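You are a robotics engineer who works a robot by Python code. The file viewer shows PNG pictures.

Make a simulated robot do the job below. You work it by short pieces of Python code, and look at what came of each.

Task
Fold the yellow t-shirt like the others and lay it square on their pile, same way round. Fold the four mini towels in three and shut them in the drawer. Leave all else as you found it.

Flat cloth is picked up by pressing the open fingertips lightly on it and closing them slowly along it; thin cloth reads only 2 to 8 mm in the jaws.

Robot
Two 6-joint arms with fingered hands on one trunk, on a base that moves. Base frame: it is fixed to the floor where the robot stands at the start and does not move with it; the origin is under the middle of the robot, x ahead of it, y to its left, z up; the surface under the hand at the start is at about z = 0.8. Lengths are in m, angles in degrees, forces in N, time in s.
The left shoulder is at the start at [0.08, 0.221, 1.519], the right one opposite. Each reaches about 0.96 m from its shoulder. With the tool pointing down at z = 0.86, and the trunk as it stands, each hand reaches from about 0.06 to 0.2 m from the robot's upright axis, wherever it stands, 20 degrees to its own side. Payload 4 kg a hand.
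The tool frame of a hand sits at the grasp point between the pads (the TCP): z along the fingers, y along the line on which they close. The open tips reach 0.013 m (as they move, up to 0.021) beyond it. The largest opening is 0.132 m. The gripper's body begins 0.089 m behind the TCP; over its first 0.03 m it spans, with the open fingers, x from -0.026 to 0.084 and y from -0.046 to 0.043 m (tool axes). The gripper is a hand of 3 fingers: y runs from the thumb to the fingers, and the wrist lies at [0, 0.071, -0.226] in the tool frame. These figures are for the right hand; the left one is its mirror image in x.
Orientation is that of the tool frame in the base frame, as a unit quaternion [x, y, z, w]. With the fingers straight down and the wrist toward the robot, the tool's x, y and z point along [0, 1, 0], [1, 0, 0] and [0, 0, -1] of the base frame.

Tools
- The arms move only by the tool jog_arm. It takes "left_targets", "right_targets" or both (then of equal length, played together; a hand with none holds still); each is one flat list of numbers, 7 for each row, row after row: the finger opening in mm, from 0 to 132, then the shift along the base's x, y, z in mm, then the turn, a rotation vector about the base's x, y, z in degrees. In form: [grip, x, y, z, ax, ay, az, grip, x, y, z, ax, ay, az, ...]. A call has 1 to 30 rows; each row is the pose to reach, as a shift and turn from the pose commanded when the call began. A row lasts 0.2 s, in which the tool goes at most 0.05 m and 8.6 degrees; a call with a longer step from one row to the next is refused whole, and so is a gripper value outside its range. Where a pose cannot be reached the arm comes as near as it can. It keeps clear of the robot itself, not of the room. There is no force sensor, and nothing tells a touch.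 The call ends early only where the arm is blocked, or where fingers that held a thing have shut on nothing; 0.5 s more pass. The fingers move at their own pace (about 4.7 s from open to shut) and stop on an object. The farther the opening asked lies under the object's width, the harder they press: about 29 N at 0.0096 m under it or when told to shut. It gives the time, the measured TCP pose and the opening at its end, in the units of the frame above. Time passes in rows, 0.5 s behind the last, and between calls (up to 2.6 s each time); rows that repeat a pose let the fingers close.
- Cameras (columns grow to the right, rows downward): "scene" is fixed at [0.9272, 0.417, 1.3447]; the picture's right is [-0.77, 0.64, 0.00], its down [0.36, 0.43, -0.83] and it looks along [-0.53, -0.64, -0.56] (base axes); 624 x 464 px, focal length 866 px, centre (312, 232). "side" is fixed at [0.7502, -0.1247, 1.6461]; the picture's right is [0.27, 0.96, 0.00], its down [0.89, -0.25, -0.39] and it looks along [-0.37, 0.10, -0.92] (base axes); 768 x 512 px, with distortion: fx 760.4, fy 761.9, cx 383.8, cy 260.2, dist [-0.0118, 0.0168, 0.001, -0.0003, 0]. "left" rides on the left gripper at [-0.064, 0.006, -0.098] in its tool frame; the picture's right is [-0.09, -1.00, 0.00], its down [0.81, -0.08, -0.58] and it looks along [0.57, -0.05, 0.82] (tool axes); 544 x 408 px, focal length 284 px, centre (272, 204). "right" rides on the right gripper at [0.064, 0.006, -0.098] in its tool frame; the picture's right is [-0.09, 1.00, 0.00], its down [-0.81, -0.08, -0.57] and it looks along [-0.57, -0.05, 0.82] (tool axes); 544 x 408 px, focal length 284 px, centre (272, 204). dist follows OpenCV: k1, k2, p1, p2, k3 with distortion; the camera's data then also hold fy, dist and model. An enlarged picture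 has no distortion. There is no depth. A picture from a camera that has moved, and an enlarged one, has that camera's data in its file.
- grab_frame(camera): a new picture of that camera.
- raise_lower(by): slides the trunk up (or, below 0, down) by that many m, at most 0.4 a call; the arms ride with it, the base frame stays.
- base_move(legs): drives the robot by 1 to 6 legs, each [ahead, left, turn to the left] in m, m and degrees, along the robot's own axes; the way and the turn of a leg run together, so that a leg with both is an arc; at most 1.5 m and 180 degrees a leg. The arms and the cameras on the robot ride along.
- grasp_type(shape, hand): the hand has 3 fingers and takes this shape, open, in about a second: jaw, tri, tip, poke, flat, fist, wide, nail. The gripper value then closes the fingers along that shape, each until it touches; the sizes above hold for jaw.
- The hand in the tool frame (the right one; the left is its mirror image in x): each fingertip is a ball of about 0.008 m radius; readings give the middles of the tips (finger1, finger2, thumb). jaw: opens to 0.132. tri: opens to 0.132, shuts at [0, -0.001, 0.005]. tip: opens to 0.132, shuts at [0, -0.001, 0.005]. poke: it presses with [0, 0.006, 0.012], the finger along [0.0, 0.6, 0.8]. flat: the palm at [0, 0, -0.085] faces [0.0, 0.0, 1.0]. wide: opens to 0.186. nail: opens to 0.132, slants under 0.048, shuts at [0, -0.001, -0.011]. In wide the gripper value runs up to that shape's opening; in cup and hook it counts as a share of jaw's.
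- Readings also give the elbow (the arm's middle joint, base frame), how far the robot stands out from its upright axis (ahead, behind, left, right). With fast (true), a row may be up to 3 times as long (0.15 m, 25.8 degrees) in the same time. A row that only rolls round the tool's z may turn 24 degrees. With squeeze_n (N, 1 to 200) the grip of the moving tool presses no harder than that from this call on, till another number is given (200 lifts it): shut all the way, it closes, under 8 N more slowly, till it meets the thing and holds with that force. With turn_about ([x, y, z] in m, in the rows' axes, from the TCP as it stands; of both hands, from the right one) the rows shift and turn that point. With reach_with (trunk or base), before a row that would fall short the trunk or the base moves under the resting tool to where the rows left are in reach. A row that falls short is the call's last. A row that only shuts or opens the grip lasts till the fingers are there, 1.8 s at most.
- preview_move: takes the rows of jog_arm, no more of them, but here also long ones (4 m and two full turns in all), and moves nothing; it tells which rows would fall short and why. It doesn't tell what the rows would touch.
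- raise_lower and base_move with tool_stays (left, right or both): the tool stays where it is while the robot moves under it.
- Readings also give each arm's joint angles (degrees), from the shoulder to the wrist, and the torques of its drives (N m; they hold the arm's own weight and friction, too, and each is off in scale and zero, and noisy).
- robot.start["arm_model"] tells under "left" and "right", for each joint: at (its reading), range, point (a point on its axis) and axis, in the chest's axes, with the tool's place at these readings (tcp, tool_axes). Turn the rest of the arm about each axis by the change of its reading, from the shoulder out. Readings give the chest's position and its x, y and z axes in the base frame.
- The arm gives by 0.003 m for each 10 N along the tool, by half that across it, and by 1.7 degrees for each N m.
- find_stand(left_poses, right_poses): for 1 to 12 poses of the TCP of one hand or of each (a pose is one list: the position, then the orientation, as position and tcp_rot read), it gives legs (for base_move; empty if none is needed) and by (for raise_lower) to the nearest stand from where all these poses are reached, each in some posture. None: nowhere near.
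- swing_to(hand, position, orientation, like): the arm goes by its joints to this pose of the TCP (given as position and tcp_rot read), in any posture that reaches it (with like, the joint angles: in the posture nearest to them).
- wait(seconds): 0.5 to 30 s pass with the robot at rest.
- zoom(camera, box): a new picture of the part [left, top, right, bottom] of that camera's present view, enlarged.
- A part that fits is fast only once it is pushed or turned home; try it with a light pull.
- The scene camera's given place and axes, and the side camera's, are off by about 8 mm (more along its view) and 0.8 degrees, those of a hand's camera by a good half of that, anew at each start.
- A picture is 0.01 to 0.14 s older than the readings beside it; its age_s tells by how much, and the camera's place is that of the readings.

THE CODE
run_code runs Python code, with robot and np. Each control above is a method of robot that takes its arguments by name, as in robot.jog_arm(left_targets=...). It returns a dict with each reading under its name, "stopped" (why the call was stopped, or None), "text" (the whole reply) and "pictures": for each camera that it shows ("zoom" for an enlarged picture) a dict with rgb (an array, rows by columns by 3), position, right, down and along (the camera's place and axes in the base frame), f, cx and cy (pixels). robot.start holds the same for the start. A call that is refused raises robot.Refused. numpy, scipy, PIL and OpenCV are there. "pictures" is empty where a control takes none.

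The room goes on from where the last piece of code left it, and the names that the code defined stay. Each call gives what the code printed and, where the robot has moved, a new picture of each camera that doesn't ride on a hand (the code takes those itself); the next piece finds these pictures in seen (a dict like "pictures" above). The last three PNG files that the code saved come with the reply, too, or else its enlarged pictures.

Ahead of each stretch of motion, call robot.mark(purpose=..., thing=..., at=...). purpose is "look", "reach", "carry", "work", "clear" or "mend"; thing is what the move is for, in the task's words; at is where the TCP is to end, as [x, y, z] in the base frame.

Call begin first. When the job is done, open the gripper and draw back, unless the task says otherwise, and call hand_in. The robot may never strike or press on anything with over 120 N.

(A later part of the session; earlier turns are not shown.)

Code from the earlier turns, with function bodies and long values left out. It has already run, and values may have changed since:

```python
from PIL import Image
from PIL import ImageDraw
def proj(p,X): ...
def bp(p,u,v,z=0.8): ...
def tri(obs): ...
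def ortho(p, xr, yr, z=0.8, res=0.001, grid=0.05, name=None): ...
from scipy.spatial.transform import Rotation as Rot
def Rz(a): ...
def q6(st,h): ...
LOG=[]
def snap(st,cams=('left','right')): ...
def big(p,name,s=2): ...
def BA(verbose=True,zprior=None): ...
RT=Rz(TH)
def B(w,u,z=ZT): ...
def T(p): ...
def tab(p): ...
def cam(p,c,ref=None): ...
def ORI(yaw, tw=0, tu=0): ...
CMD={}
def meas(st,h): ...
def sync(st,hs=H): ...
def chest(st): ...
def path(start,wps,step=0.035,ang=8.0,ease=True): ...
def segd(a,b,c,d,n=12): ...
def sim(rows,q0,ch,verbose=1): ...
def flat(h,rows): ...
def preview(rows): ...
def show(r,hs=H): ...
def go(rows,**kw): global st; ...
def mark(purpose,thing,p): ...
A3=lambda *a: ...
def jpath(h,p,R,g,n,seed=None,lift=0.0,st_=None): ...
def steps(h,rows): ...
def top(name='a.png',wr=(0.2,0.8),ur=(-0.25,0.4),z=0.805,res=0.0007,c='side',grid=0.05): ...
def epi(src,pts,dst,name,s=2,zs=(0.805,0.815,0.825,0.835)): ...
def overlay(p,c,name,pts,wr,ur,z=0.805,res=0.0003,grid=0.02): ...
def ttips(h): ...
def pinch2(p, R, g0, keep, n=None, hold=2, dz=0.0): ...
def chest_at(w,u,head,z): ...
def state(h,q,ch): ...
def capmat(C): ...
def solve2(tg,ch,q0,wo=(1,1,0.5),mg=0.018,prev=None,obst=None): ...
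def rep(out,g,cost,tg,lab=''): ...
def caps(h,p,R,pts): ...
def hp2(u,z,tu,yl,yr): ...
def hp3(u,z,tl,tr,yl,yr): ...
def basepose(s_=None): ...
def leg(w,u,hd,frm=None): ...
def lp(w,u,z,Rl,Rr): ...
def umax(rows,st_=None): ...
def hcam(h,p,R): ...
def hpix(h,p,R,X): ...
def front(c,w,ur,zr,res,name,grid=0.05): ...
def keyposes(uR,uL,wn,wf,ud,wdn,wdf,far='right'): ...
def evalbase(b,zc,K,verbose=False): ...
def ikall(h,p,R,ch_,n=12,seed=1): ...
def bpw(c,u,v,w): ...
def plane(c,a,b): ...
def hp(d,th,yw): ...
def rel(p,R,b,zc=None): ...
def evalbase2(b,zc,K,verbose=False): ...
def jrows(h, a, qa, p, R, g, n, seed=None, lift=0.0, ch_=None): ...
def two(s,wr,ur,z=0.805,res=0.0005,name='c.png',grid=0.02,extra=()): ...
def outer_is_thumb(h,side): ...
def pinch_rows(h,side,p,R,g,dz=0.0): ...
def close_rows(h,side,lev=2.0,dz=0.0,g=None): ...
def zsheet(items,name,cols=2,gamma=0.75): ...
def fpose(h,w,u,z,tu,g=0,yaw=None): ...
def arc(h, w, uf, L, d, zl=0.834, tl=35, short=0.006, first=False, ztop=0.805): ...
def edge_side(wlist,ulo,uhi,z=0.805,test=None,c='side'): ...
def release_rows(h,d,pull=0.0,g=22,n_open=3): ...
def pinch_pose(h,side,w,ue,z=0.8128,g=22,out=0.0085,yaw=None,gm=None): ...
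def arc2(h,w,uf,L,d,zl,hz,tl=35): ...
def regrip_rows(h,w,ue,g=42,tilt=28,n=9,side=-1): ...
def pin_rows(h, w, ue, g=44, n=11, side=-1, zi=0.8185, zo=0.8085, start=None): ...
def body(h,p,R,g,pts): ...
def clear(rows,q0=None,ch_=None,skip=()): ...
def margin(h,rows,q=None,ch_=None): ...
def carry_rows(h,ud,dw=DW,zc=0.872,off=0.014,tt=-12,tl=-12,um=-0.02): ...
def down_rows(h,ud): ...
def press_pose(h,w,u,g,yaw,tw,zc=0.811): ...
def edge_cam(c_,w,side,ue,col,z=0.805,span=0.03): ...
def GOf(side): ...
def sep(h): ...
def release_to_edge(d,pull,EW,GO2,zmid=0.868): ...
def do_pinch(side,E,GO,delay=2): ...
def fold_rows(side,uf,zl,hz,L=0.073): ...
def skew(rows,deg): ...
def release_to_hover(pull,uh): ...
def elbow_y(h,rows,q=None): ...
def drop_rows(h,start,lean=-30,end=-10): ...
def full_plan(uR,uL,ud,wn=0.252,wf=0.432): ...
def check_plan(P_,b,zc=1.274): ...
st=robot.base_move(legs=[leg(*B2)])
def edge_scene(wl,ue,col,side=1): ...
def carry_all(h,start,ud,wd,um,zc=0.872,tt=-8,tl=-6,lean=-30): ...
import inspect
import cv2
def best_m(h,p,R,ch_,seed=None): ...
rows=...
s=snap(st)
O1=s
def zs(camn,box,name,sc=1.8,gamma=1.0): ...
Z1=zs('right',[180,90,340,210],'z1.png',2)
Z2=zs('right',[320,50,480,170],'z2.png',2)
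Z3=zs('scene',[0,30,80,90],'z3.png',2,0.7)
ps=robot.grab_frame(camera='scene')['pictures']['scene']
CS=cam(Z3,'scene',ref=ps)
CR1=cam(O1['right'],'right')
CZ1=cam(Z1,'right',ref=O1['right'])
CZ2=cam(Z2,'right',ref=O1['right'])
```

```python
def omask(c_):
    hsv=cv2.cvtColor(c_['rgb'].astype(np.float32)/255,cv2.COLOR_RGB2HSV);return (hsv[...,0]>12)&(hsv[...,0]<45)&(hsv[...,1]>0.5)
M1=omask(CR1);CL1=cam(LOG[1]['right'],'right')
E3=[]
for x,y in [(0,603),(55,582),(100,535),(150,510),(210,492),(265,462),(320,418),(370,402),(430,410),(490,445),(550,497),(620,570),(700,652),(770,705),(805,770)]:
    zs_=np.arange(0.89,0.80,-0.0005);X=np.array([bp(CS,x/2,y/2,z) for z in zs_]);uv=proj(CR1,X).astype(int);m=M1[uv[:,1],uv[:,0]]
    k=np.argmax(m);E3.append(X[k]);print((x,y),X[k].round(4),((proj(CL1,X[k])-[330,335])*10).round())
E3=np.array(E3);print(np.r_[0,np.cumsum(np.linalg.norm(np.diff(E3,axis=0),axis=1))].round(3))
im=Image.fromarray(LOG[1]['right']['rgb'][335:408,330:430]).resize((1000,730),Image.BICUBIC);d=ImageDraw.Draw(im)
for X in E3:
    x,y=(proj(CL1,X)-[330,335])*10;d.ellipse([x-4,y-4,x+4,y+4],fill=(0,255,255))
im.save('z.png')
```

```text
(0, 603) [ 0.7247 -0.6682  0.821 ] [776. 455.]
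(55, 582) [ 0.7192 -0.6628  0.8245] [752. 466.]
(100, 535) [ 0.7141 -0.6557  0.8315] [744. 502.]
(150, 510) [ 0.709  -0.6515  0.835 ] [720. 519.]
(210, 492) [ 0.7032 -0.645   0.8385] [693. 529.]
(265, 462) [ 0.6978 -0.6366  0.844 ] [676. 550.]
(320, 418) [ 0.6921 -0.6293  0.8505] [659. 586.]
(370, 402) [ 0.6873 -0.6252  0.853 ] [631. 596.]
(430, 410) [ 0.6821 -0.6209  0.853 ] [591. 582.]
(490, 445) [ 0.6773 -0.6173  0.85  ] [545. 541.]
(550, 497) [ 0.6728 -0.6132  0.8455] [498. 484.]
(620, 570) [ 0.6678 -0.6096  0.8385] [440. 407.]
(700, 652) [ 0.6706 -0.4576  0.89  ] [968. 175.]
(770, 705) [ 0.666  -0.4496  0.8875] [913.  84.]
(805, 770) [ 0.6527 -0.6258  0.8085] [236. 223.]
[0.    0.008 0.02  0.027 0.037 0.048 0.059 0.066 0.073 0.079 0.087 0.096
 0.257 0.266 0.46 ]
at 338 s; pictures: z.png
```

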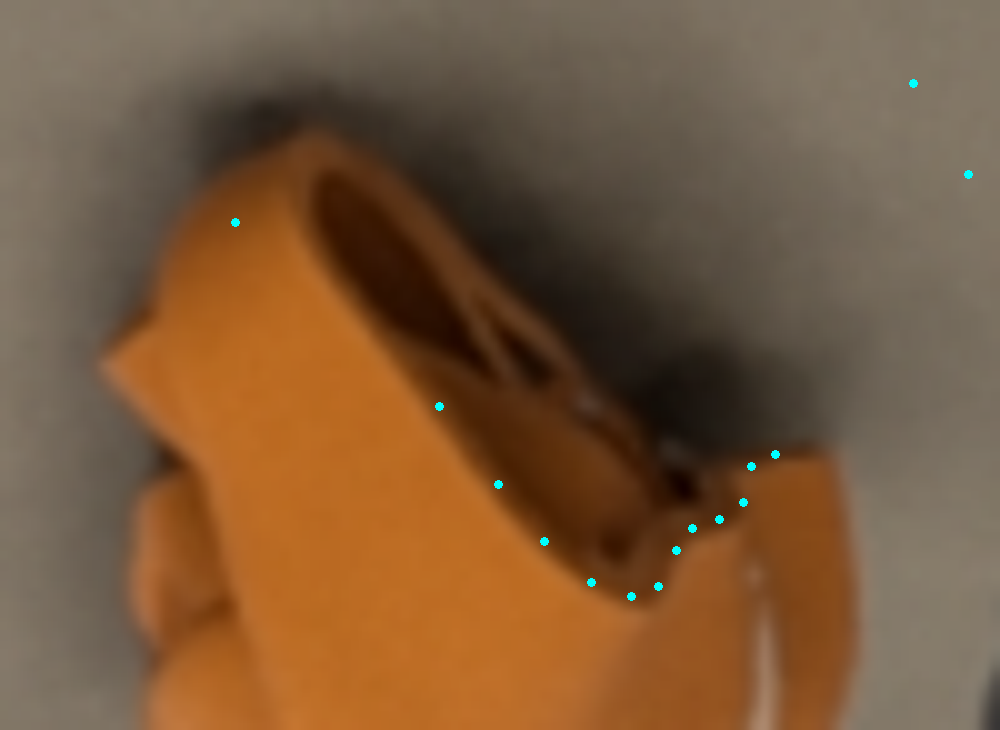

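```python
def colclear(b):
    w,u,hd=b
    P_=np.array([[x,y,0] for x in(-0.02,-0.2) for y in np.linspace(-0.115,0.115,24)]+[[x,y,0] for x in np.linspace(-0.2,-0.02,15) for y in(-0.115,0.115)])@Rz(hd).T+A3(w,u,0)
    d=[]
    for lo,hi in [([-0.171,-0.805],[0.2,-0.232]),([-0.217,-0.63],[-0.17,-0.415])]:
        d.append(np.linalg.norm(np.maximum(0,np.maximum(np.array(lo)-P_[:,:2],P_[:,:2]-np.array(hi))),axis=1).min())
    return min(d)
print('now',colclear(basepose()))
X=A3(0.70,-0.675,0.835)
cands=[]
for hd in (20,30,40,50,60,70):
    for u in (-0.5,-0.6,-0.7,-0.76,-0.82,-0.88):
        w=-0.35
        while colclear((w+0.005,u,hd))>=0.03 and w<-0.1:w+=0.005
        out=[]
        for zc in (1.274,1.15):
            ch_=chest_at(w,u,hd,zc);r_=None
            for tw in (-5,-15,-25,-35,-45):
                m=best_m('right',X,ORI(-110,tw,30),ch_)
                if m[0]>8:r_=(tw,m[0]);break
            out.append(r_)
        print(hd,u,round(w,3),out)
# bench position from pictures
c43=cam(LOG[43]['right'],'right');print('leg foot',bp(c43,232/2,362/2,0.0).round(2))
c0=cam(ps,'scene');print([bp(c0,238,8,z).round(2).tolist() for z in (0.3,0.5,0.7)])
```

```text
now 0.11920230416735159
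20 -0.5 -0.27 [(-35, np.float64(16.0)), (-25, np.float64(28.0))]
20 -0.6 -0.24 [(-35, np.float64(33.0)), (-25, np.float64(39.0))]
20 -0.7 -0.22 [(-35, np.float64(22.0)), (-25, np.float64(32.0))]
20 -0.76 -0.2 [(-45, np.float64(31.0)), (-25, np.float64(26.0))]
20 -0.82 -0.18 [(-45, np.float64(12.0)), (-25, np.float64(10.0))]
20 -0.88 -0.155 [None, (-35, np.float64(26.0))]
30 -0.5 -0.29 [(-35, np.float64(30.0)), (-25, np.float64(36.0))]
30 -0.6 -0.25 [(-25, np.float64(33.0)), (-15, np.float64(32.0))]
30 -0.7 -0.245 [(-25, np.float64(10.0)), (-25, np.float64(41.0))]
30 -0.76 -0.21 [(-25, np.float64(22.0)), (-15, np.float64(22.0))]
30 -0.82 -0.175 [(-25, np.float64(26.0)), (-15, np.float64(27.0))]
30 -0.88 -0.14 [(-25, np.float64(20.0)), (-15, np.float64(24.0))]
40 -0.5 -0.31 [(-35, np.float64(33.0)), (-25, np.float64(39.0))]
40 -0.6 -0.26 [(-15, np.float64(21.0)), (-15, np.float64(37.0))]
40 -0.7 -0.26 [(-25, np.float64(31.0)), (-15, np.float64(30.0))]
40 -0.76 -0.225 [(-15, np.float64(10.0)), (-5, np.float64(10.0))]
40 -0.82 -0.175 [(-15, np.float64(34.0)), (-5, np.float64(30.0))]
40 -0.88 -0.125 [(-15, np.float64(34.0)), (-5, np.float64(30.0))]
50 -0.5 -0.325 [(-35, np.float64(33.0)), (-25, np.float64(40.0))]
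50 -0.6 -0.28 [(-15, np.float64(23.0)), (-15, np.float64(36.0))]
50 -0.7 -0.28 [(-25, np.float64(36.0)), (-15, np.float64(36.0))]
50 -0.76 -0.24 [(-15, np.float64(30.0)), (-5, np.float64(22.0))]
50 -0.82 -0.17 [(-5, np.float64(36.0)), (-5, np.float64(24.0))]
50 -0.88 -0.1 [(-5, np.float64(34.0)), (-5, np.float64(17.0))]
60 -0.5 -0.34 [(-35, np.float64(26.0)), (-25, np.float64(34.0))]
60 -0.6 -0.295 [(-15, np.float64(21.0)), (-15, np.float64(36.0))]
60 -0.7 -0.295 [(-25, np.float64(39.0)), (-15, np.float64(38.0))]
60 -0.76 -0.27 [(-15, np.float64(22.0)), (-15, np.float64(37.0))]
60 -0.82 -0.165 [(-5, np.float64(34.0)), (-5, np.float64(18.0))]
60 -0.88 -0.1 [(-5, np.float64(29.0)), (-5, np.float64(13.0))]
70 -0.5 -0.35 [(-35, np.float64(9.0)), (-25, np.float64(22.0))]
70 -0.6 -0.33 [(-25, np.float64(20.0)), (-15, np.float64(16.0))]
70 -0.7 -0.305 [(-15, np.float64(9.0)), (-15, np.float64(38.0))]
70 -0.76 -0.3 [(-25, np.float64(36.0)), (-15, np.float64(35.0))]
70 -0.82 -0.16 [(-5, np.float64(30.0)), (-5, np.float64(14.0))]
70 -0.88 -0.1 [(-5, np.float64(26.0)), (-5, np.float64(10.0))]
leg foot [ 0.2  -0.83  0.  ]
[[-0.14, -2.28, 0.3], [0.02, -1.71, 0.5], [0.19, -1.15, 0.7]]
at 338 s; pictures: none, as the robot has not moved
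```

```python
B3=(-0.232,-0.765,43)
print(colclear(B3),[round(colclear(np.array(basepose())*(1-t)+np.array(B3)*t),3) for t in (0.25,0.5,0.75)],leg(*B3))
ch3=chest_at(*B3,1.274)
def thumb_pose(Pt,R,g):  # TCP so that the thumb tip centre is at Pt
    return (Pt-R@A3(0,-(g/2000+0.009),0.004),R,g)
for yaw,tw,tu in[(-115,-15,30),(-120,-15,32),(-125,-12,32),(-115,-18,35),(-130,-10,30)]:
    R=ORI(yaw,tw,tu);P_=thumb_pose(A3(0.706,-0.668,0.816),R,44)
    tips=[(P_[0]+R@A3(x,0.030,0.005)).round(3).tolist() for x in(0.012,-0.012)]
    print((yaw,tw,tu),best_m('right',P_[0],R,ch3),'y',R[:,1].round(2),'x',R[:,0].round(2),tips,'knuckle',(P_[0]+R@A3(0,-0.031-0.034,-0.022)).round(3))
print(best_m('right',CMD['right'][0],CMD['right'][1],ch3))
# left arm riding along
c0,A0=chest(st);print(ch3[0]+ch3[1]@A0.T@(CMD['left'][0]-c0))
```

```text
0.03756192821946038 [np.float64(0.094), np.float64(0.072), np.float64(0.053)] [0.0425, -0.0713, 23.0]
(-115, -15, 30) (np.float64(32.0), [22, 54, 34, -3, -58, 127], [0.28, -0.76, 1.09]) y [-0.47 -0.81  0.34] x [ 0.85 -0.31  0.43] [[0.688, -0.722, 0.841], [0.667, -0.714, 0.831]] knuckle [ 0.716 -0.627  0.826]
(-120, -15, 32) (np.float64(33.0), [21, 54, 35, -8, -56, 134], [0.28, -0.75, 1.08]) y [-0.54 -0.77  0.33] x [ 0.8  -0.36  0.47] [[0.683, -0.72, 0.841], [0.663, -0.711, 0.83]] knuckle [ 0.718 -0.628  0.826]
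(-125, -12, 32) (np.float64(28.0), [21, 56, 30, -10, -54, 141], [0.28, -0.75, 1.1]) y [-0.61 -0.73  0.32] x [ 0.77 -0.44  0.46] [[0.678, -0.718, 0.84], [0.66, -0.708, 0.829]] knuckle [ 0.722 -0.63   0.827]
(-115, -18, 35) (np.float64(32.0), [21, 53, 34, -10, -57, 130], [0.28, -0.75, 1.08]) y [-0.49 -0.78  0.39] x [ 0.82 -0.26  0.5 ] [[0.687, -0.719, 0.845], [0.667, -0.713, 0.833]] knuckle [ 0.715 -0.627  0.823]
(-130, -10, 30) (np.float64(26.0), [21, 56, 30, -10, -54, 146], [0.28, -0.75, 1.1]) y [-0.67 -0.69  0.27] x [ 0.73 -0.52  0.45] [[0.674, -0.717, 0.837], [0.657, -0.704, 0.827]] knuckle [ 0.724 -0.632  0.829]
(np.float64(47.0), [27, 24, 94, 30, -67, 92], [0.16, -0.82, 0.95])
[-0.05823557 -0.54534455  0.81861314]
at 338 s; pictures: none, as the robot has not moved
```

```python
Rg=ORI(-100,-18,42)
PG=thumb_pose(A3(0.712,-0.612,0.848),Rg,44)
print(best_m('right',PG[0],Rg,ch3),best_m('right',thumb_pose(A3(0.703,-0.66,0.821),Rg,44)[0],Rg,ch3),Rg.round(2),PG[0])
print([(PG[0]+Rg@A3(x,0.030,0.005)).round(3).tolist() for x in(0.012,-0.012)],hcam('right',PG[0],Rg))
print(hpix('right',PG[0],Rg,E3[:12]).round())
```

```text
(np.float64(-31.0), [16, 73, 2, -13, -55, 123], [0.3, -0.7, 1.2]) (np.float64(-14.0), [19, 70, 2, -12, -52, 121], [0.31, -0.72, 1.19]) [[ 0.92 -0.27  0.28]
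 [-0.02 -0.75 -0.66]
 [ 0.39  0.6  -0.7 ]] [ 0.70240831 -0.63270897  0.86935738]
[[0.707, -0.659, 0.889], [0.685, -0.658, 0.879]] (array([ 0.73200949, -0.57416719,  0.96647911]), array([-0.35581501, -0.75093311,  0.56355581]), array([-0.88385688,  0.45290004,  0.03284163]), array([-0.27946194, -0.48923765, -0.82604331]))
[[257. 135.]
 [257. 146.]
 [257. 158.]
 [257. 169.]
 [255. 183.]
 [252. 200.]
 [251. 218.]
 [251. 231.]
 [248. 246.]
 [243. 257.]
 [235. 268.]
 [226. 278.]]
at 338 s; pictures: none, as the robot has not moved
```

```python
for hd in (30,36,43,50):
    for u in (-0.52,-0.56,-0.6,-0.64,-0.76,-0.8,-0.84):
        w=-0.35
        while colclear((w+0.003,u,hd))>=0.03 and w<-0.1:w+=0.003
        ch_=chest_at(w,u,hd,1.274);out=[]
        for tw in (-15,-20,-25,-30):
            R=ORI(-100,tw,40)
            out.append(min(best_m('right',thumb_pose(A3(*X_),R,44)[0],R,ch_)[0] for X_ in[(0.712,-0.615,0.845),(0.703,-0.66,0.821)]))
        print(hd,u,round(w,3),[int(x) for x in out])
```

```text
30 -0.52 -0.29 [-55, -40, -26, -11]
30 -0.56 -0.269 [-43, -29, -11, 15]
30 -0.6 -0.248 [-34, -15, 10, 29]
30 -0.64 -0.242 [-39, -20, -12, 21]
30 -0.76 -0.209 [-49, -31, -18, 3]
30 -0.8 -0.188 [-47, -28, -11, 0]
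30 -0.84 -0.164 [-41, -25, -14, -3]
36 -0.52 -0.299 [-37, -32, -18, 10]
36 -0.56 -0.281 [-38, -23, -5, 26]
36 -0.6 -0.254 [-23, -3, 28, 39]
36 -0.64 -0.254 [-32, -15, 8, 31]
36 -0.76 -0.218 [-41, -23, -7, 9]
36 -0.8 -0.188 [-30, -13, 11, 16]
36 -0.84 -0.158 [-21, -2, 8, 18]
43 -0.52 -0.311 [-43, -28, -14, 19]
43 -0.56 -0.296 [-34, -19, 9, 30]
43 -0.6 -0.266 [-16, 18, 35, 44]
43 -0.64 -0.266 [-24, -8, 26, 38]
43 -0.76 -0.227 [-29, -12, 9, 31]
43 -0.8 -0.191 [-12, 10, 29, 39]
43 -0.84 -0.152 [9, 25, 37, 44]
50 -0.52 -0.323 [-41, -26, -12, 22]
50 -0.56 -0.317 [-39, -24, -4, 25]
50 -0.6 -0.278 [-5, 25, 39, 47]
50 -0.64 -0.278 [-19, 9, 32, 42]
50 -0.76 -0.242 [-23, -6, 26, 37]
50 -0.8 -0.194 [12, 34, 43, 47]
50 -0.84 -0.146 [35, 37, 40, 43]
at 338 s; pictures: none, as the robot has not moved
```

```python
B3=(-0.275,-0.60,46)
print(colclear(B3),[round(colclear(np.array(basepose())*(1-t)+np.array(B3)*t),3) for t in (0.25,0.5,0.75)],leg(*B3))
ch3=chest_at(*B3,1.274)
Rg=ORI(-100,-24,40);PG=thumb_pose(A3(0.712,-0.612,0.848),Rg,44)
m0=best_m('right',CMD['right'][0],CMD['right'][1],ch3,q6(st,'right'));m1=best_m('right',PG[0],Rg,ch3,m0[1]);print(m0,m1)
assert colclear(B3)>0.03 and m1[0]>15 and m0[0]>15
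mark('reach','orange mini towel',PG[0])
st=robot.base_move(legs=[leg(*B3)],tool_stays='right');print(st['stopped'],basepose());sync(st)
print(CMD['right'][0],CMD['left'][0],chest(st)[0],colclear(basepose()))
rows=path(CMD['right'],[(A3(0.68,-0.635,0.90),Rot.from_rotvec(Rot.from_matrix(Rg@CMD['right'][1].T).as_rotvec()*0.6).as_matrix()@CMD['right'][1],42,4),PG+(3,)])
print(steps('right',rows),margin('right',rows))
t_=robot.preview_move(right_targets=flat('right',rows))['text'];print(t_)
if 'every row' in t_:
    go({'right':rows});s=snap(st);O2=s;big(s['right'],'r.png',2)
```

```text
0.03516909037023508 [np.float64(0.093), np.float64(0.073), np.float64(0.054)] [0.095, 0.0907, 26.0]
(np.float64(38.0), [50, 27, 89, 44, -77, 76], [0.14, -0.71, 0.96]) (np.float64(32.0), [33, 56, 34, -5, -62, 103], [0.26, -0.62, 1.1])
None (np.float64(-0.2766300366373587), np.float64(-0.6023861160667746), 45.7)
[ 0.62516894 -0.67092378  0.9144    ] [-0.11379261 -0.37539928  0.8181    ] [-0.27401567 -0.60075666  1.2741    ] 0.03729367797004915
(np.float64(0.021), np.float64(6.3)) 29.5
every row is in reach
right fingertips at the last pose, as now bent (base frame): [[0.457, -0.849, 0.885], [0.437, -0.842, 0.873], [0.475, -0.811, 0.851]]
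t 344.7 stopped None
right [ 0.7014 -0.6332  0.8681] d [0.  0.5 0.3] dR [-0.  -0.   0.2] gap 0.0428 q [33, 55, 37, -5, -64, 103] tq [0.41, 20.25, 4.3, -0.13, 0.46, -0.13]
Traceback (most recent call last):
  File "code168", line 14, in <module>
    go({'right':rows});s=snap(st);O2=s;big(s['right'],'r.png',2)
    ~~^^^^^^^^^^^^^^^^
  File "code15", line 58, in go
    show(st,list(rows));return st
    ~~~~^^^^^^^^^^^^^^^
  File "code15", line 47, in show
    print('   tips',r[h+'_fingertips'],'z',tips(r,h)[:,2].round(4))
                                           ~~~~^^^^^
TypeError: 'list' object is not callable
at 345 s; pictures: scene, side
```

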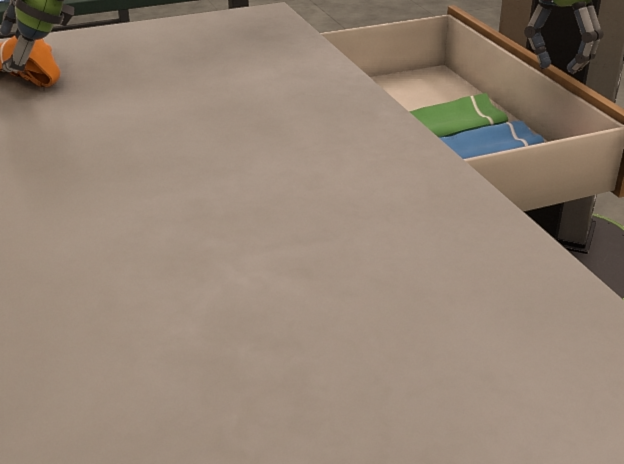

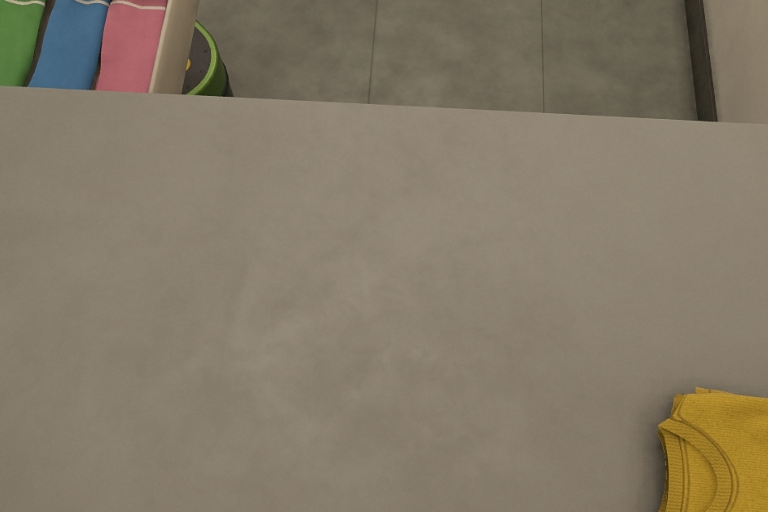

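```python
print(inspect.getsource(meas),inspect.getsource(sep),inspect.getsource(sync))
def tips(r,h):
    p=T(r[h+'_position']);R=RT.T@Rot.from_quat(r[h+'_tcp_rot']).as_matrix()
    return p+np.array(r[h+'_fingertips'])@R.T
print(tips(st,'right'))
s=snap(st);O2=s;big(s['right'],'r.png',2)
Z4=zs('right',[170,90,370,240],'z1.png',2,0.8)
Z5=zs('scene',[0,30,80,90],'z3.png',1.5,0.7)
```

```text
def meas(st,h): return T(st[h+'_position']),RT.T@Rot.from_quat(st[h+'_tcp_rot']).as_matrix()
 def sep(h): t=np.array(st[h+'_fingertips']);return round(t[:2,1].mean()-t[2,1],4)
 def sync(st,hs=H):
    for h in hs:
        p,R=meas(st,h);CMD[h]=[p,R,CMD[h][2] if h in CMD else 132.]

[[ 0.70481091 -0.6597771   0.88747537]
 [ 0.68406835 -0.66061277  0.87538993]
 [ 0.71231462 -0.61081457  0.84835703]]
at 345 s; pictures: r.png, z1.png, z3.png
```

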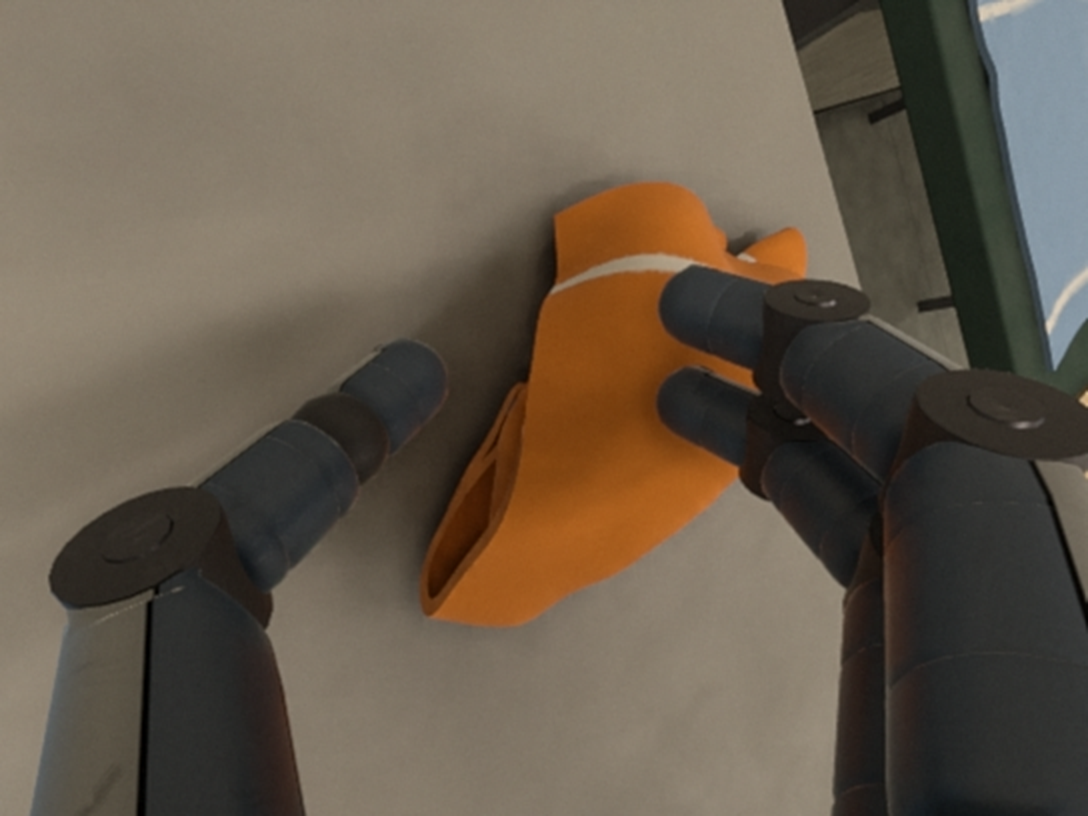

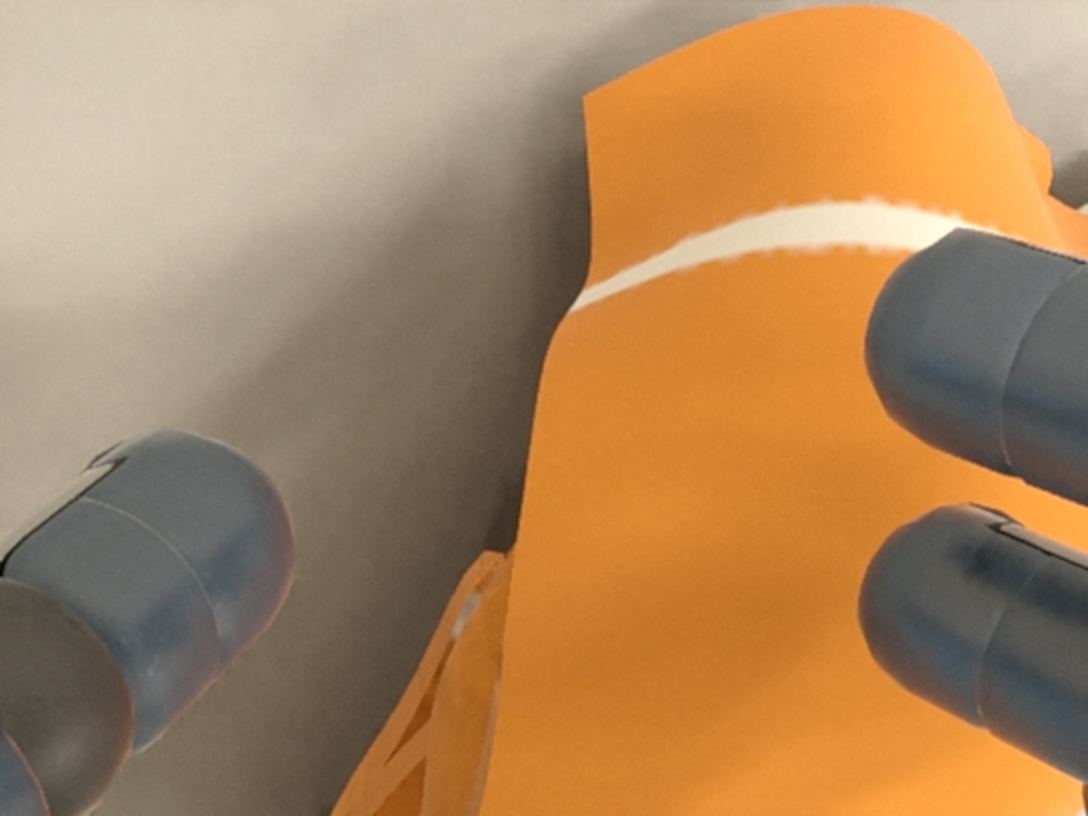

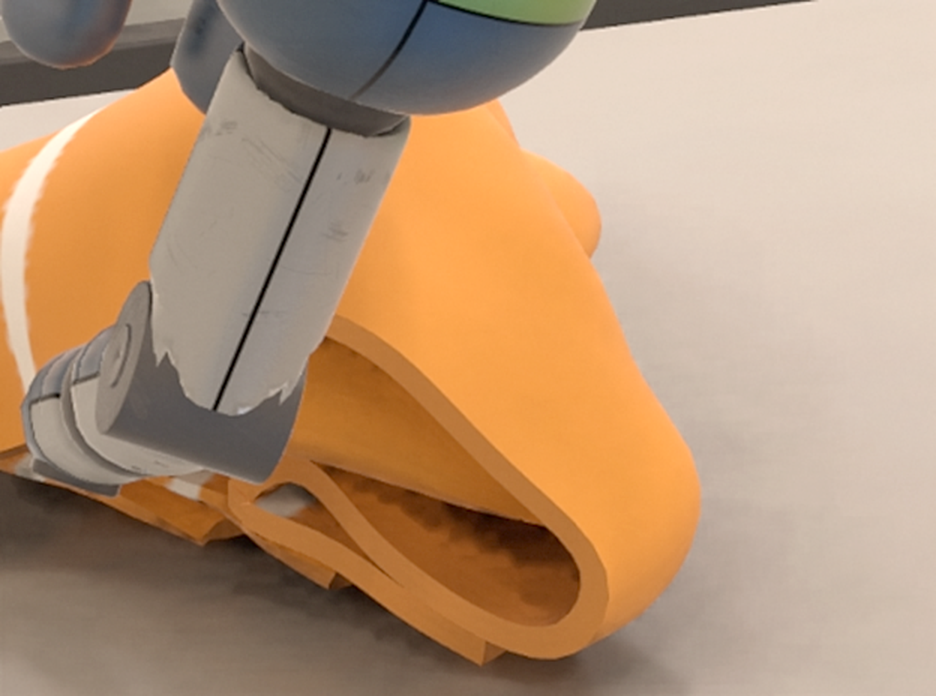

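```python
CR2=cam(O2['right'],'right');CZ4=cam(Z4,'right',ref=O2['right']);M2=omask(CR2)
print('C1',tri([(CZ4,585/2,97/2),(CL1,412.8,380.3)]))
print('stripe',tri([(CZ4,576/2,302/2),(CS,55/2,582/2)]), proj(CL1,tri([(CZ4,576/2,302/2),(CS,55/2,582/2)])[0]))
print('loop',tri([(CZ4,487/2,553/2),(CS,306/2,655/2)]))
print('fold',tri([(CR2,428/2,614/2),(CS,806/2,790/2)]))
print('thumb in scene',proj(cam(Z5,'scene',ref=ps),tips(st,'right'))*1.5)
E4=[]
for x,y in [(0,603),(55,582),(100,535),(150,510),(210,492),(265,462),(320,418),(370,402)]:
    zs_=np.arange(0.80,0.89,0.0005);X=np.array([bp(CS,x/2,y/2,z) for z in zs_]);uv=proj(CZ4,X)
    # top-layer outline in the enlarged hand picture
    oy=np.array([97,200,270,302,340,400,500,600,700,816,1000]);ox=np.array([585,590,589,576,552,537,523,509,498,481,440])
    f=uv[:,0]*2-np.interp(uv[:,1]*2,oy,ox);k=np.argmin(abs(f));E4.append(X[k]);print((x,y),X[k].round(4),(uv[k]*2).round(),f[k].round(),f[[0,-1]].round())
```

```text
C1 (array([ 0.73977307, -0.69078586,  0.81177859]), [array([-0.3, -0.3]), array([-0.1,  0. ])])
stripe (array([ 0.71848429, -0.67339014,  0.8203827 ]), [array([-0.8, -2.3]), array([ 3.3, -0.4])]) [401.95251723 381.94485766]
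loop (array([ 0.69680439, -0.6529095 ,  0.81715605]), [array([-0.5, -0.9]), array([ 1.7, -0.4])])
fold (array([ 0.65314049, -0.60094453,  0.81741368]), [array([-1.8, -2.4]), array([ 7.1, -4.6])])
thumb in scene [[ 64.10740534 -22.29082193]
 [243.91108256  43.41502745]
 [ 97.56811965 401.64703671]]
(0, 603) [ 0.7246 -0.681   0.816 ] [587. 234.] -3.0 [  167. -6770.]
(55, 582) [ 0.719  -0.6744  0.82  ] [578. 291.] -3.0 [  200. -5885.]
(100, 535) [ 0.714  -0.6622  0.829 ] [550. 355.] 2.0 [  271. -4396.]
(150, 510) [ 0.709  -0.6554  0.8335] [538. 417.] 4.0 [  308. -3785.]
(210, 492) [ 0.7031 -0.6489  0.837 ] [526. 492.] 2.0 [  344. -3399.]
(265, 462) [ 0.6976 -0.6419  0.842 ] [515. 570.] 2.0 [  401. -2850.]
(320, 418) [ 0.692  -0.6333  0.849 ] [500. 666.] -2.0 [  473. -2198.]
(370, 402) [ 0.6872 -0.6292  0.8515] [497. 738.] 4.0 [  503. -1991.]
at 345 s; pictures: none, as the robot has not moved
```

```python
print([bp(CS,*proj(CS,bp(cam(ps,'scene'),18.75,22.5,z)),z).round(3).tolist() for z in(0.84,0.85,0.86,0.87)])
R2=ORI(-90,-24,40);G2=68
wp=[thumb_pose(A3(0.712,-0.625,0.830),ORI(-95,-24,40),58)+(2,),thumb_pose(A3(0.711,-0.640,0.820),R2,G2)+(2,),thumb_pose(A3(0.709,-0.655,0.8185),R2,G2)+(2,),thumb_pose(A3(0.707,-0.671,0.8195),R2,G2)+(2,)]
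rows=path(CMD['right'],wp)
p,R,g=rows[-1];print([(p+R@A3(x,g/2000+0.008,0.005)).round(3).tolist() for x in(0.012,-0.012)],R.round(2))
print(steps('right',rows),margin('right',rows));clear({'right':rows})
t_=robot.preview_move(right_targets=flat('right',rows))['text'];print(t_)
```

```text
[[0.678, -0.818, 0.84], [0.679, -0.788, 0.85], [0.68, -0.759, 0.86], [0.681, -0.729, 0.87]]
[[0.707, -0.735, 0.876], [0.685, -0.739, 0.867]] [[ 0.92 -0.14  0.37]
 [ 0.14 -0.77 -0.62]
 [ 0.37  0.62 -0.69]]
(np.float64(0.012), np.float64(2.5)) 18.1
right {'table': (0.005, 'thb', 6)}
every row is in reach
right fingertips at the last pose, as now bent (base frame): [[0.437, -0.915, 0.869], [0.415, -0.911, 0.86], [0.449, -0.871, 0.827]]
at 345 s; pictures: scene, side
```

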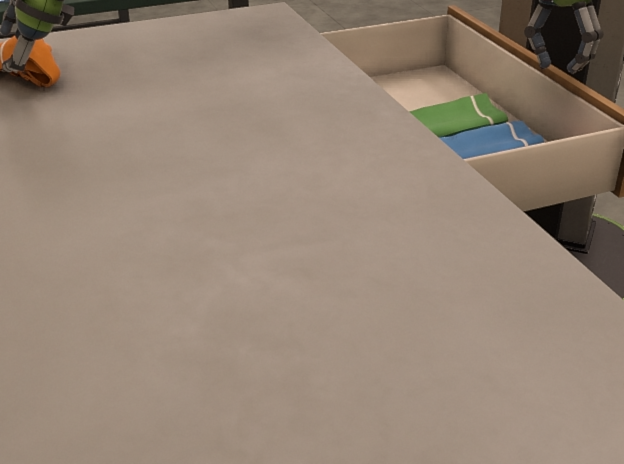

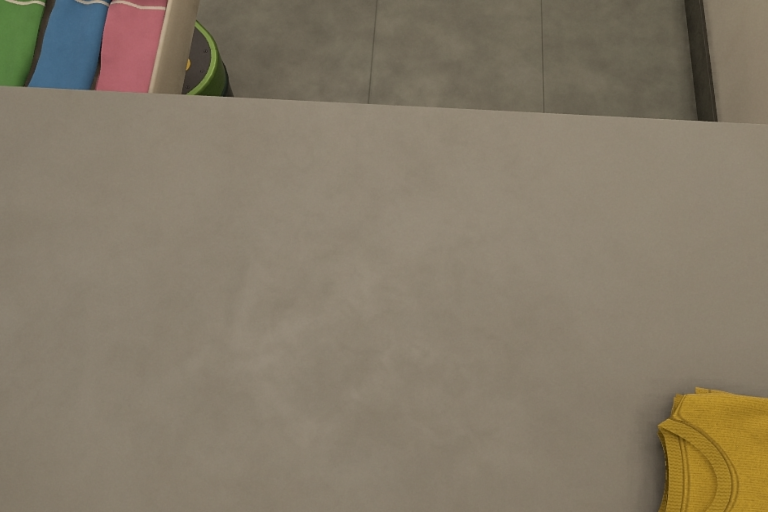

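```python
mark('reach','orange mini towel',rows[-1][0])
go({'right':rows});print(tips(st,'right').round(4))
s=snap(st);big(s['right'],'r.png',2)
Z5=zs('scene',[0,30,80,90],'z3.png',1.5,0.7)
```

```text
t 346.9 stopped None
right [ 0.6994 -0.7003  0.849 ] d [-0.2  1.3 -0.1] dR [0.2 0.1 0. ] gap 0.0677 q [39, 55, 35, -2, -68, 89] tq [0.69, 20.81, 4.21, -0.21, 0.57, -0.11]
   tips [[0.0126, 0.0415, 0.0054], [-0.0111, 0.0424, 0.0046], [0.0, -0.0431, 0.0041]] z [0.8758 0.8681 0.8194]
[[ 0.7073 -0.7339  0.8758]
 [ 0.6851 -0.7374  0.8681]
 [ 0.7068 -0.6696  0.8194]]
at 347 s; pictures: scene, side, r.png, z3.png
```

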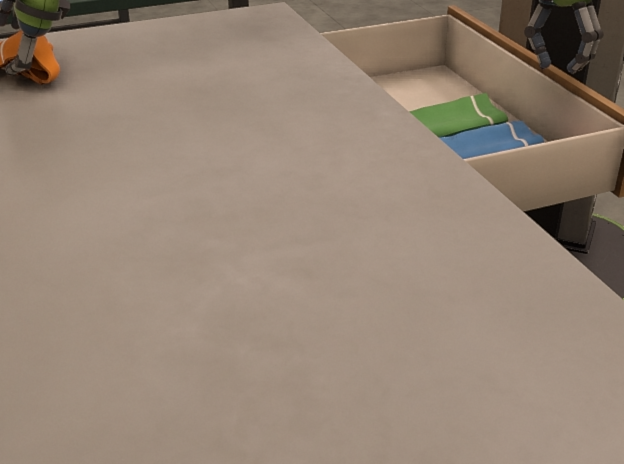

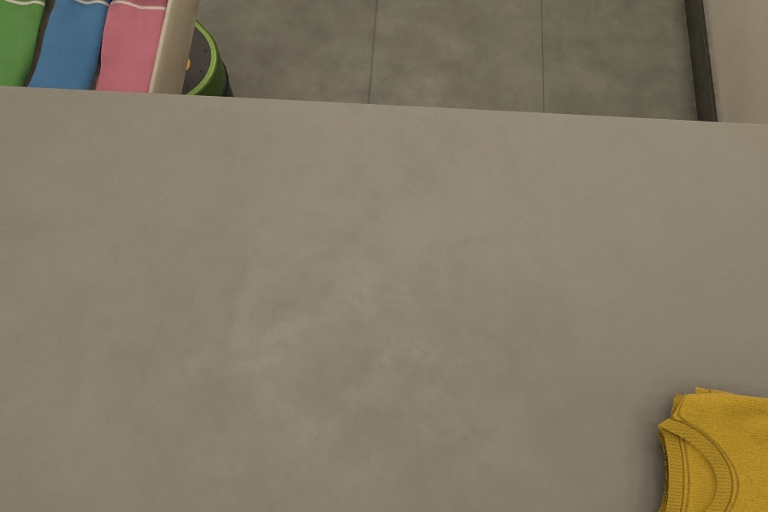

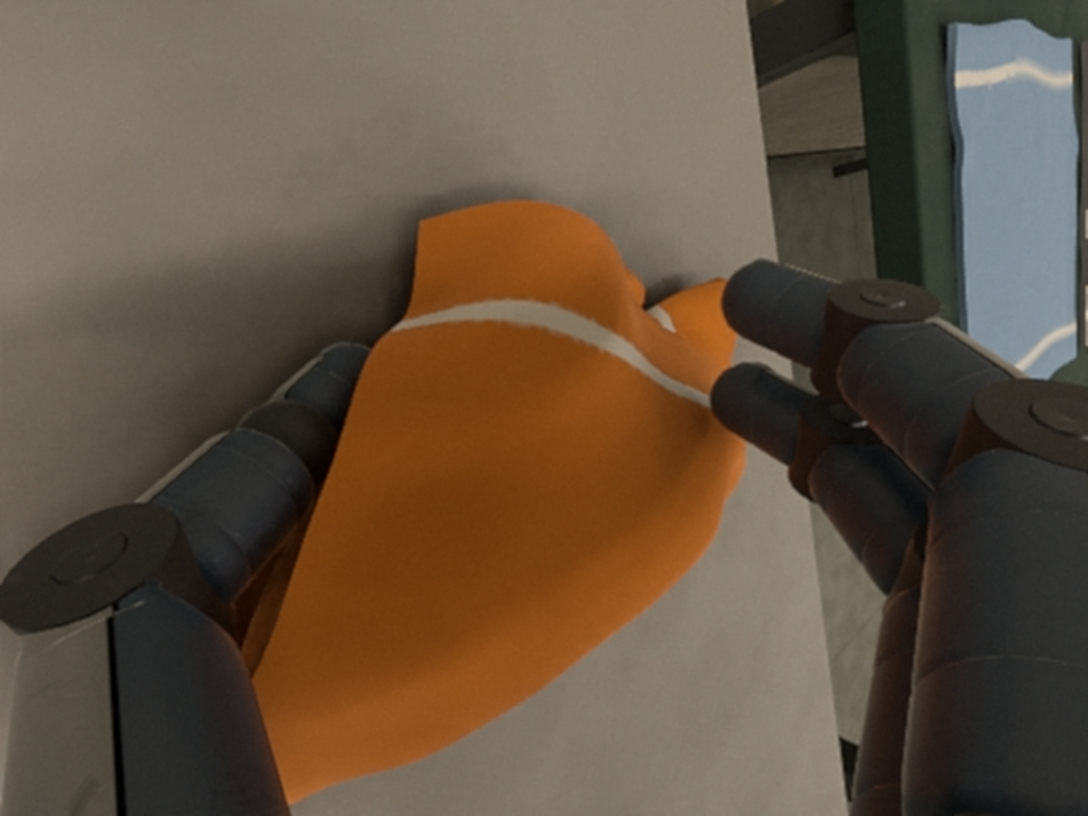

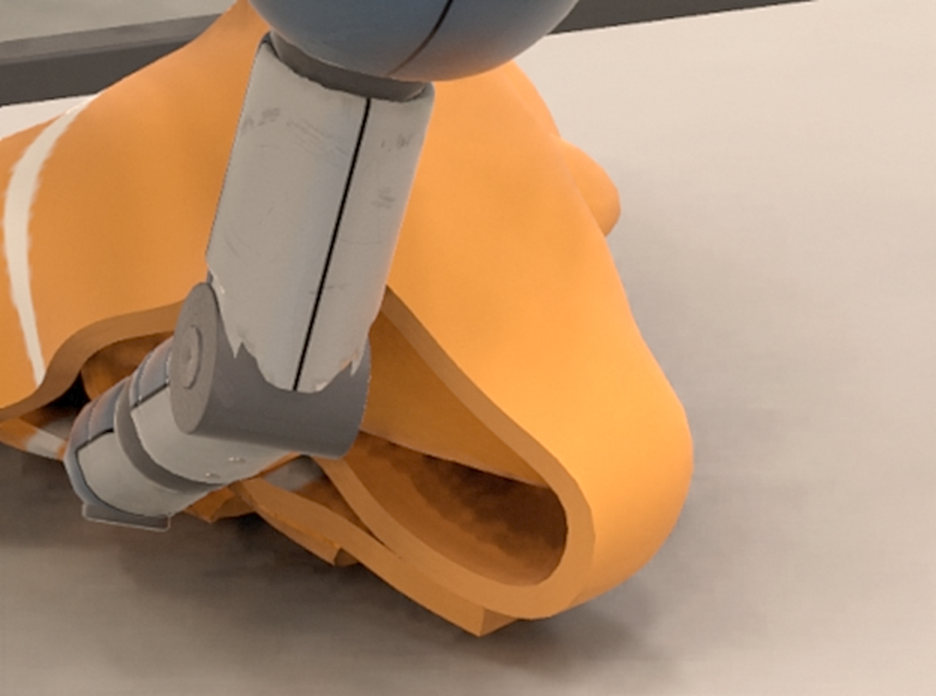

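```python
CR3=cam(s['right'],'right');CS5=cam(Z5,'scene',ref=ps)
oy=np.array([220,280,315,330,345,380,430,500,580,660,700]);ox=np.array([420,414,408,395,375,357,340,315,290,262,252])
for x,y in [(0,408),(40,386),(60,355),(85,328),(130,312),(180,302),(390,290),(450,370),(520,432)]:
    zs_=np.arange(0.80,0.875,0.0005);X=np.array([bp(CS5,x/1.5,y/1.5,z) for z in zs_]);uv=np.nan_to_num(proj(CR3,X),nan=9999)
    f=uv[:,0]*2-np.interp(uv[:,1]*2,oy,ox);k=np.argmin(abs(f));print((x,y),X[k].round(4),(uv[k]*2).round(),f[k].round())
print(proj(CR3,tips(st,'right'))*2,proj(CS5,tips(st,'right'))*1.5)
Z4=zs('right',[120,130,280,250],'z1.png',2,0.7)
```

```text
(0, 408) [ 0.7233 -0.6894  0.819 ] [411. 291.] -1.0
(40, 386) [ 0.7177 -0.6837  0.8235] [403. 320.] -1.0
(60, 355) [ 0.7145 -0.6745  0.831 ] [379. 343.] 2.0
(85, 328) [ 0.7108 -0.6673  0.837 ] [359. 372.] -2.0
(130, 312) [ 0.7048 -0.6616  0.8405] [345. 413.] -1.0
(180, 302) [ 0.6984 -0.6562  0.843 ] [329. 461.] -0.0
(390, 290) [ 0.6726 -0.6358  0.8485] [256. 675.] -2.0
(450, 370) [ 0.6668 -0.6368  0.836 ] [260. 669.] 0.0
(520, 432) [ 0.6594 -0.6358  0.8265] [257. 685.] 1.0
[[762.05252336 296.75640932]
 [752.2398698  399.85557127]
 [347.46870728 386.86148358]] [[  12.24646164 -114.83382816]
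 [ 187.22665824  -89.05103359]
 [ 139.6858029   440.71857299]]
at 347 s; pictures: z1.png
```

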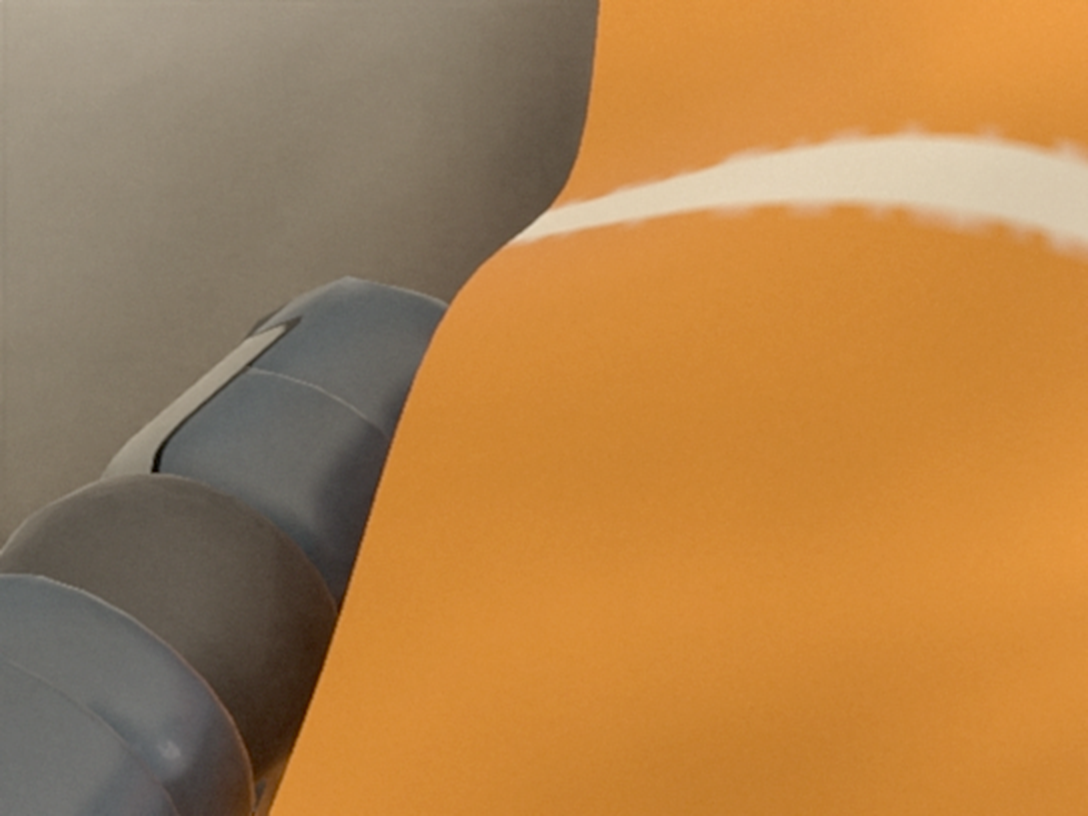

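```python
TP=[(0.706,-0.672,0.825),(0.704,-0.676,0.830),(0.702,-0.680,0.834),(0.700,-0.684,0.839),(0.699,-0.686,0.844),(0.698,-0.687,0.848),(0.698,-0.687,0.851)]+[(0.698,-0.687,0.852)]*7
Gs=np.maximum(0,68-5.2*np.arange(1,15))
rows=[thumb_pose(A3(*t),R2,g) for t,g in zip(TP,Gs)]
rows+=[rows[-1]]*2
print(steps('right',rows),margin('right',rows))
t_=robot.preview_move(right_targets=flat('right',rows))['text'];print(t_)
if 'every row' in t_:
    mark('reach','orange mini towel',rows[-1][0])
    go({'right':rows});print(sep('right'),tips(st,'right').round(4))
    s=snap(st);big(s['right'],'r.png',2)
    Z5=zs('scene',[0,10,100,90],'z3.png',1.5,0.7)
```

```text
(np.float64(0.004), np.float64(0.0)) 30.4
every row is in reach
right fingertips at the last pose, as now bent (base frame): [[0.431, -0.912, 0.888], [0.409, -0.908, 0.879], [0.452, -0.851, 0.831]]
t 350.2 stopped None
right [ 0.6951 -0.6907  0.8608] d [-0.2  0.8  0.4] dR [ 0.2  0.2 -0.1] gap 0.0101 q [38, 54, 40, -2, -71, 90] tq [0.78, 20.03, 4.42, -0.09, 0.46, -0.13]
   tips [[0.0119, 0.0066, 0.0022], [-0.012, 0.0096, 0.004], [-0.0002, -0.0043, -0.0001]] z [0.8678 0.8595 0.8581]
0.0124 [[ 0.7059 -0.6955  0.8678]
 [ 0.6842 -0.7022  0.8595]
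 [ 0.6954 -0.6873  0.8581]]
at 350 s; pictures: scene, side, r.png, z3.png
```

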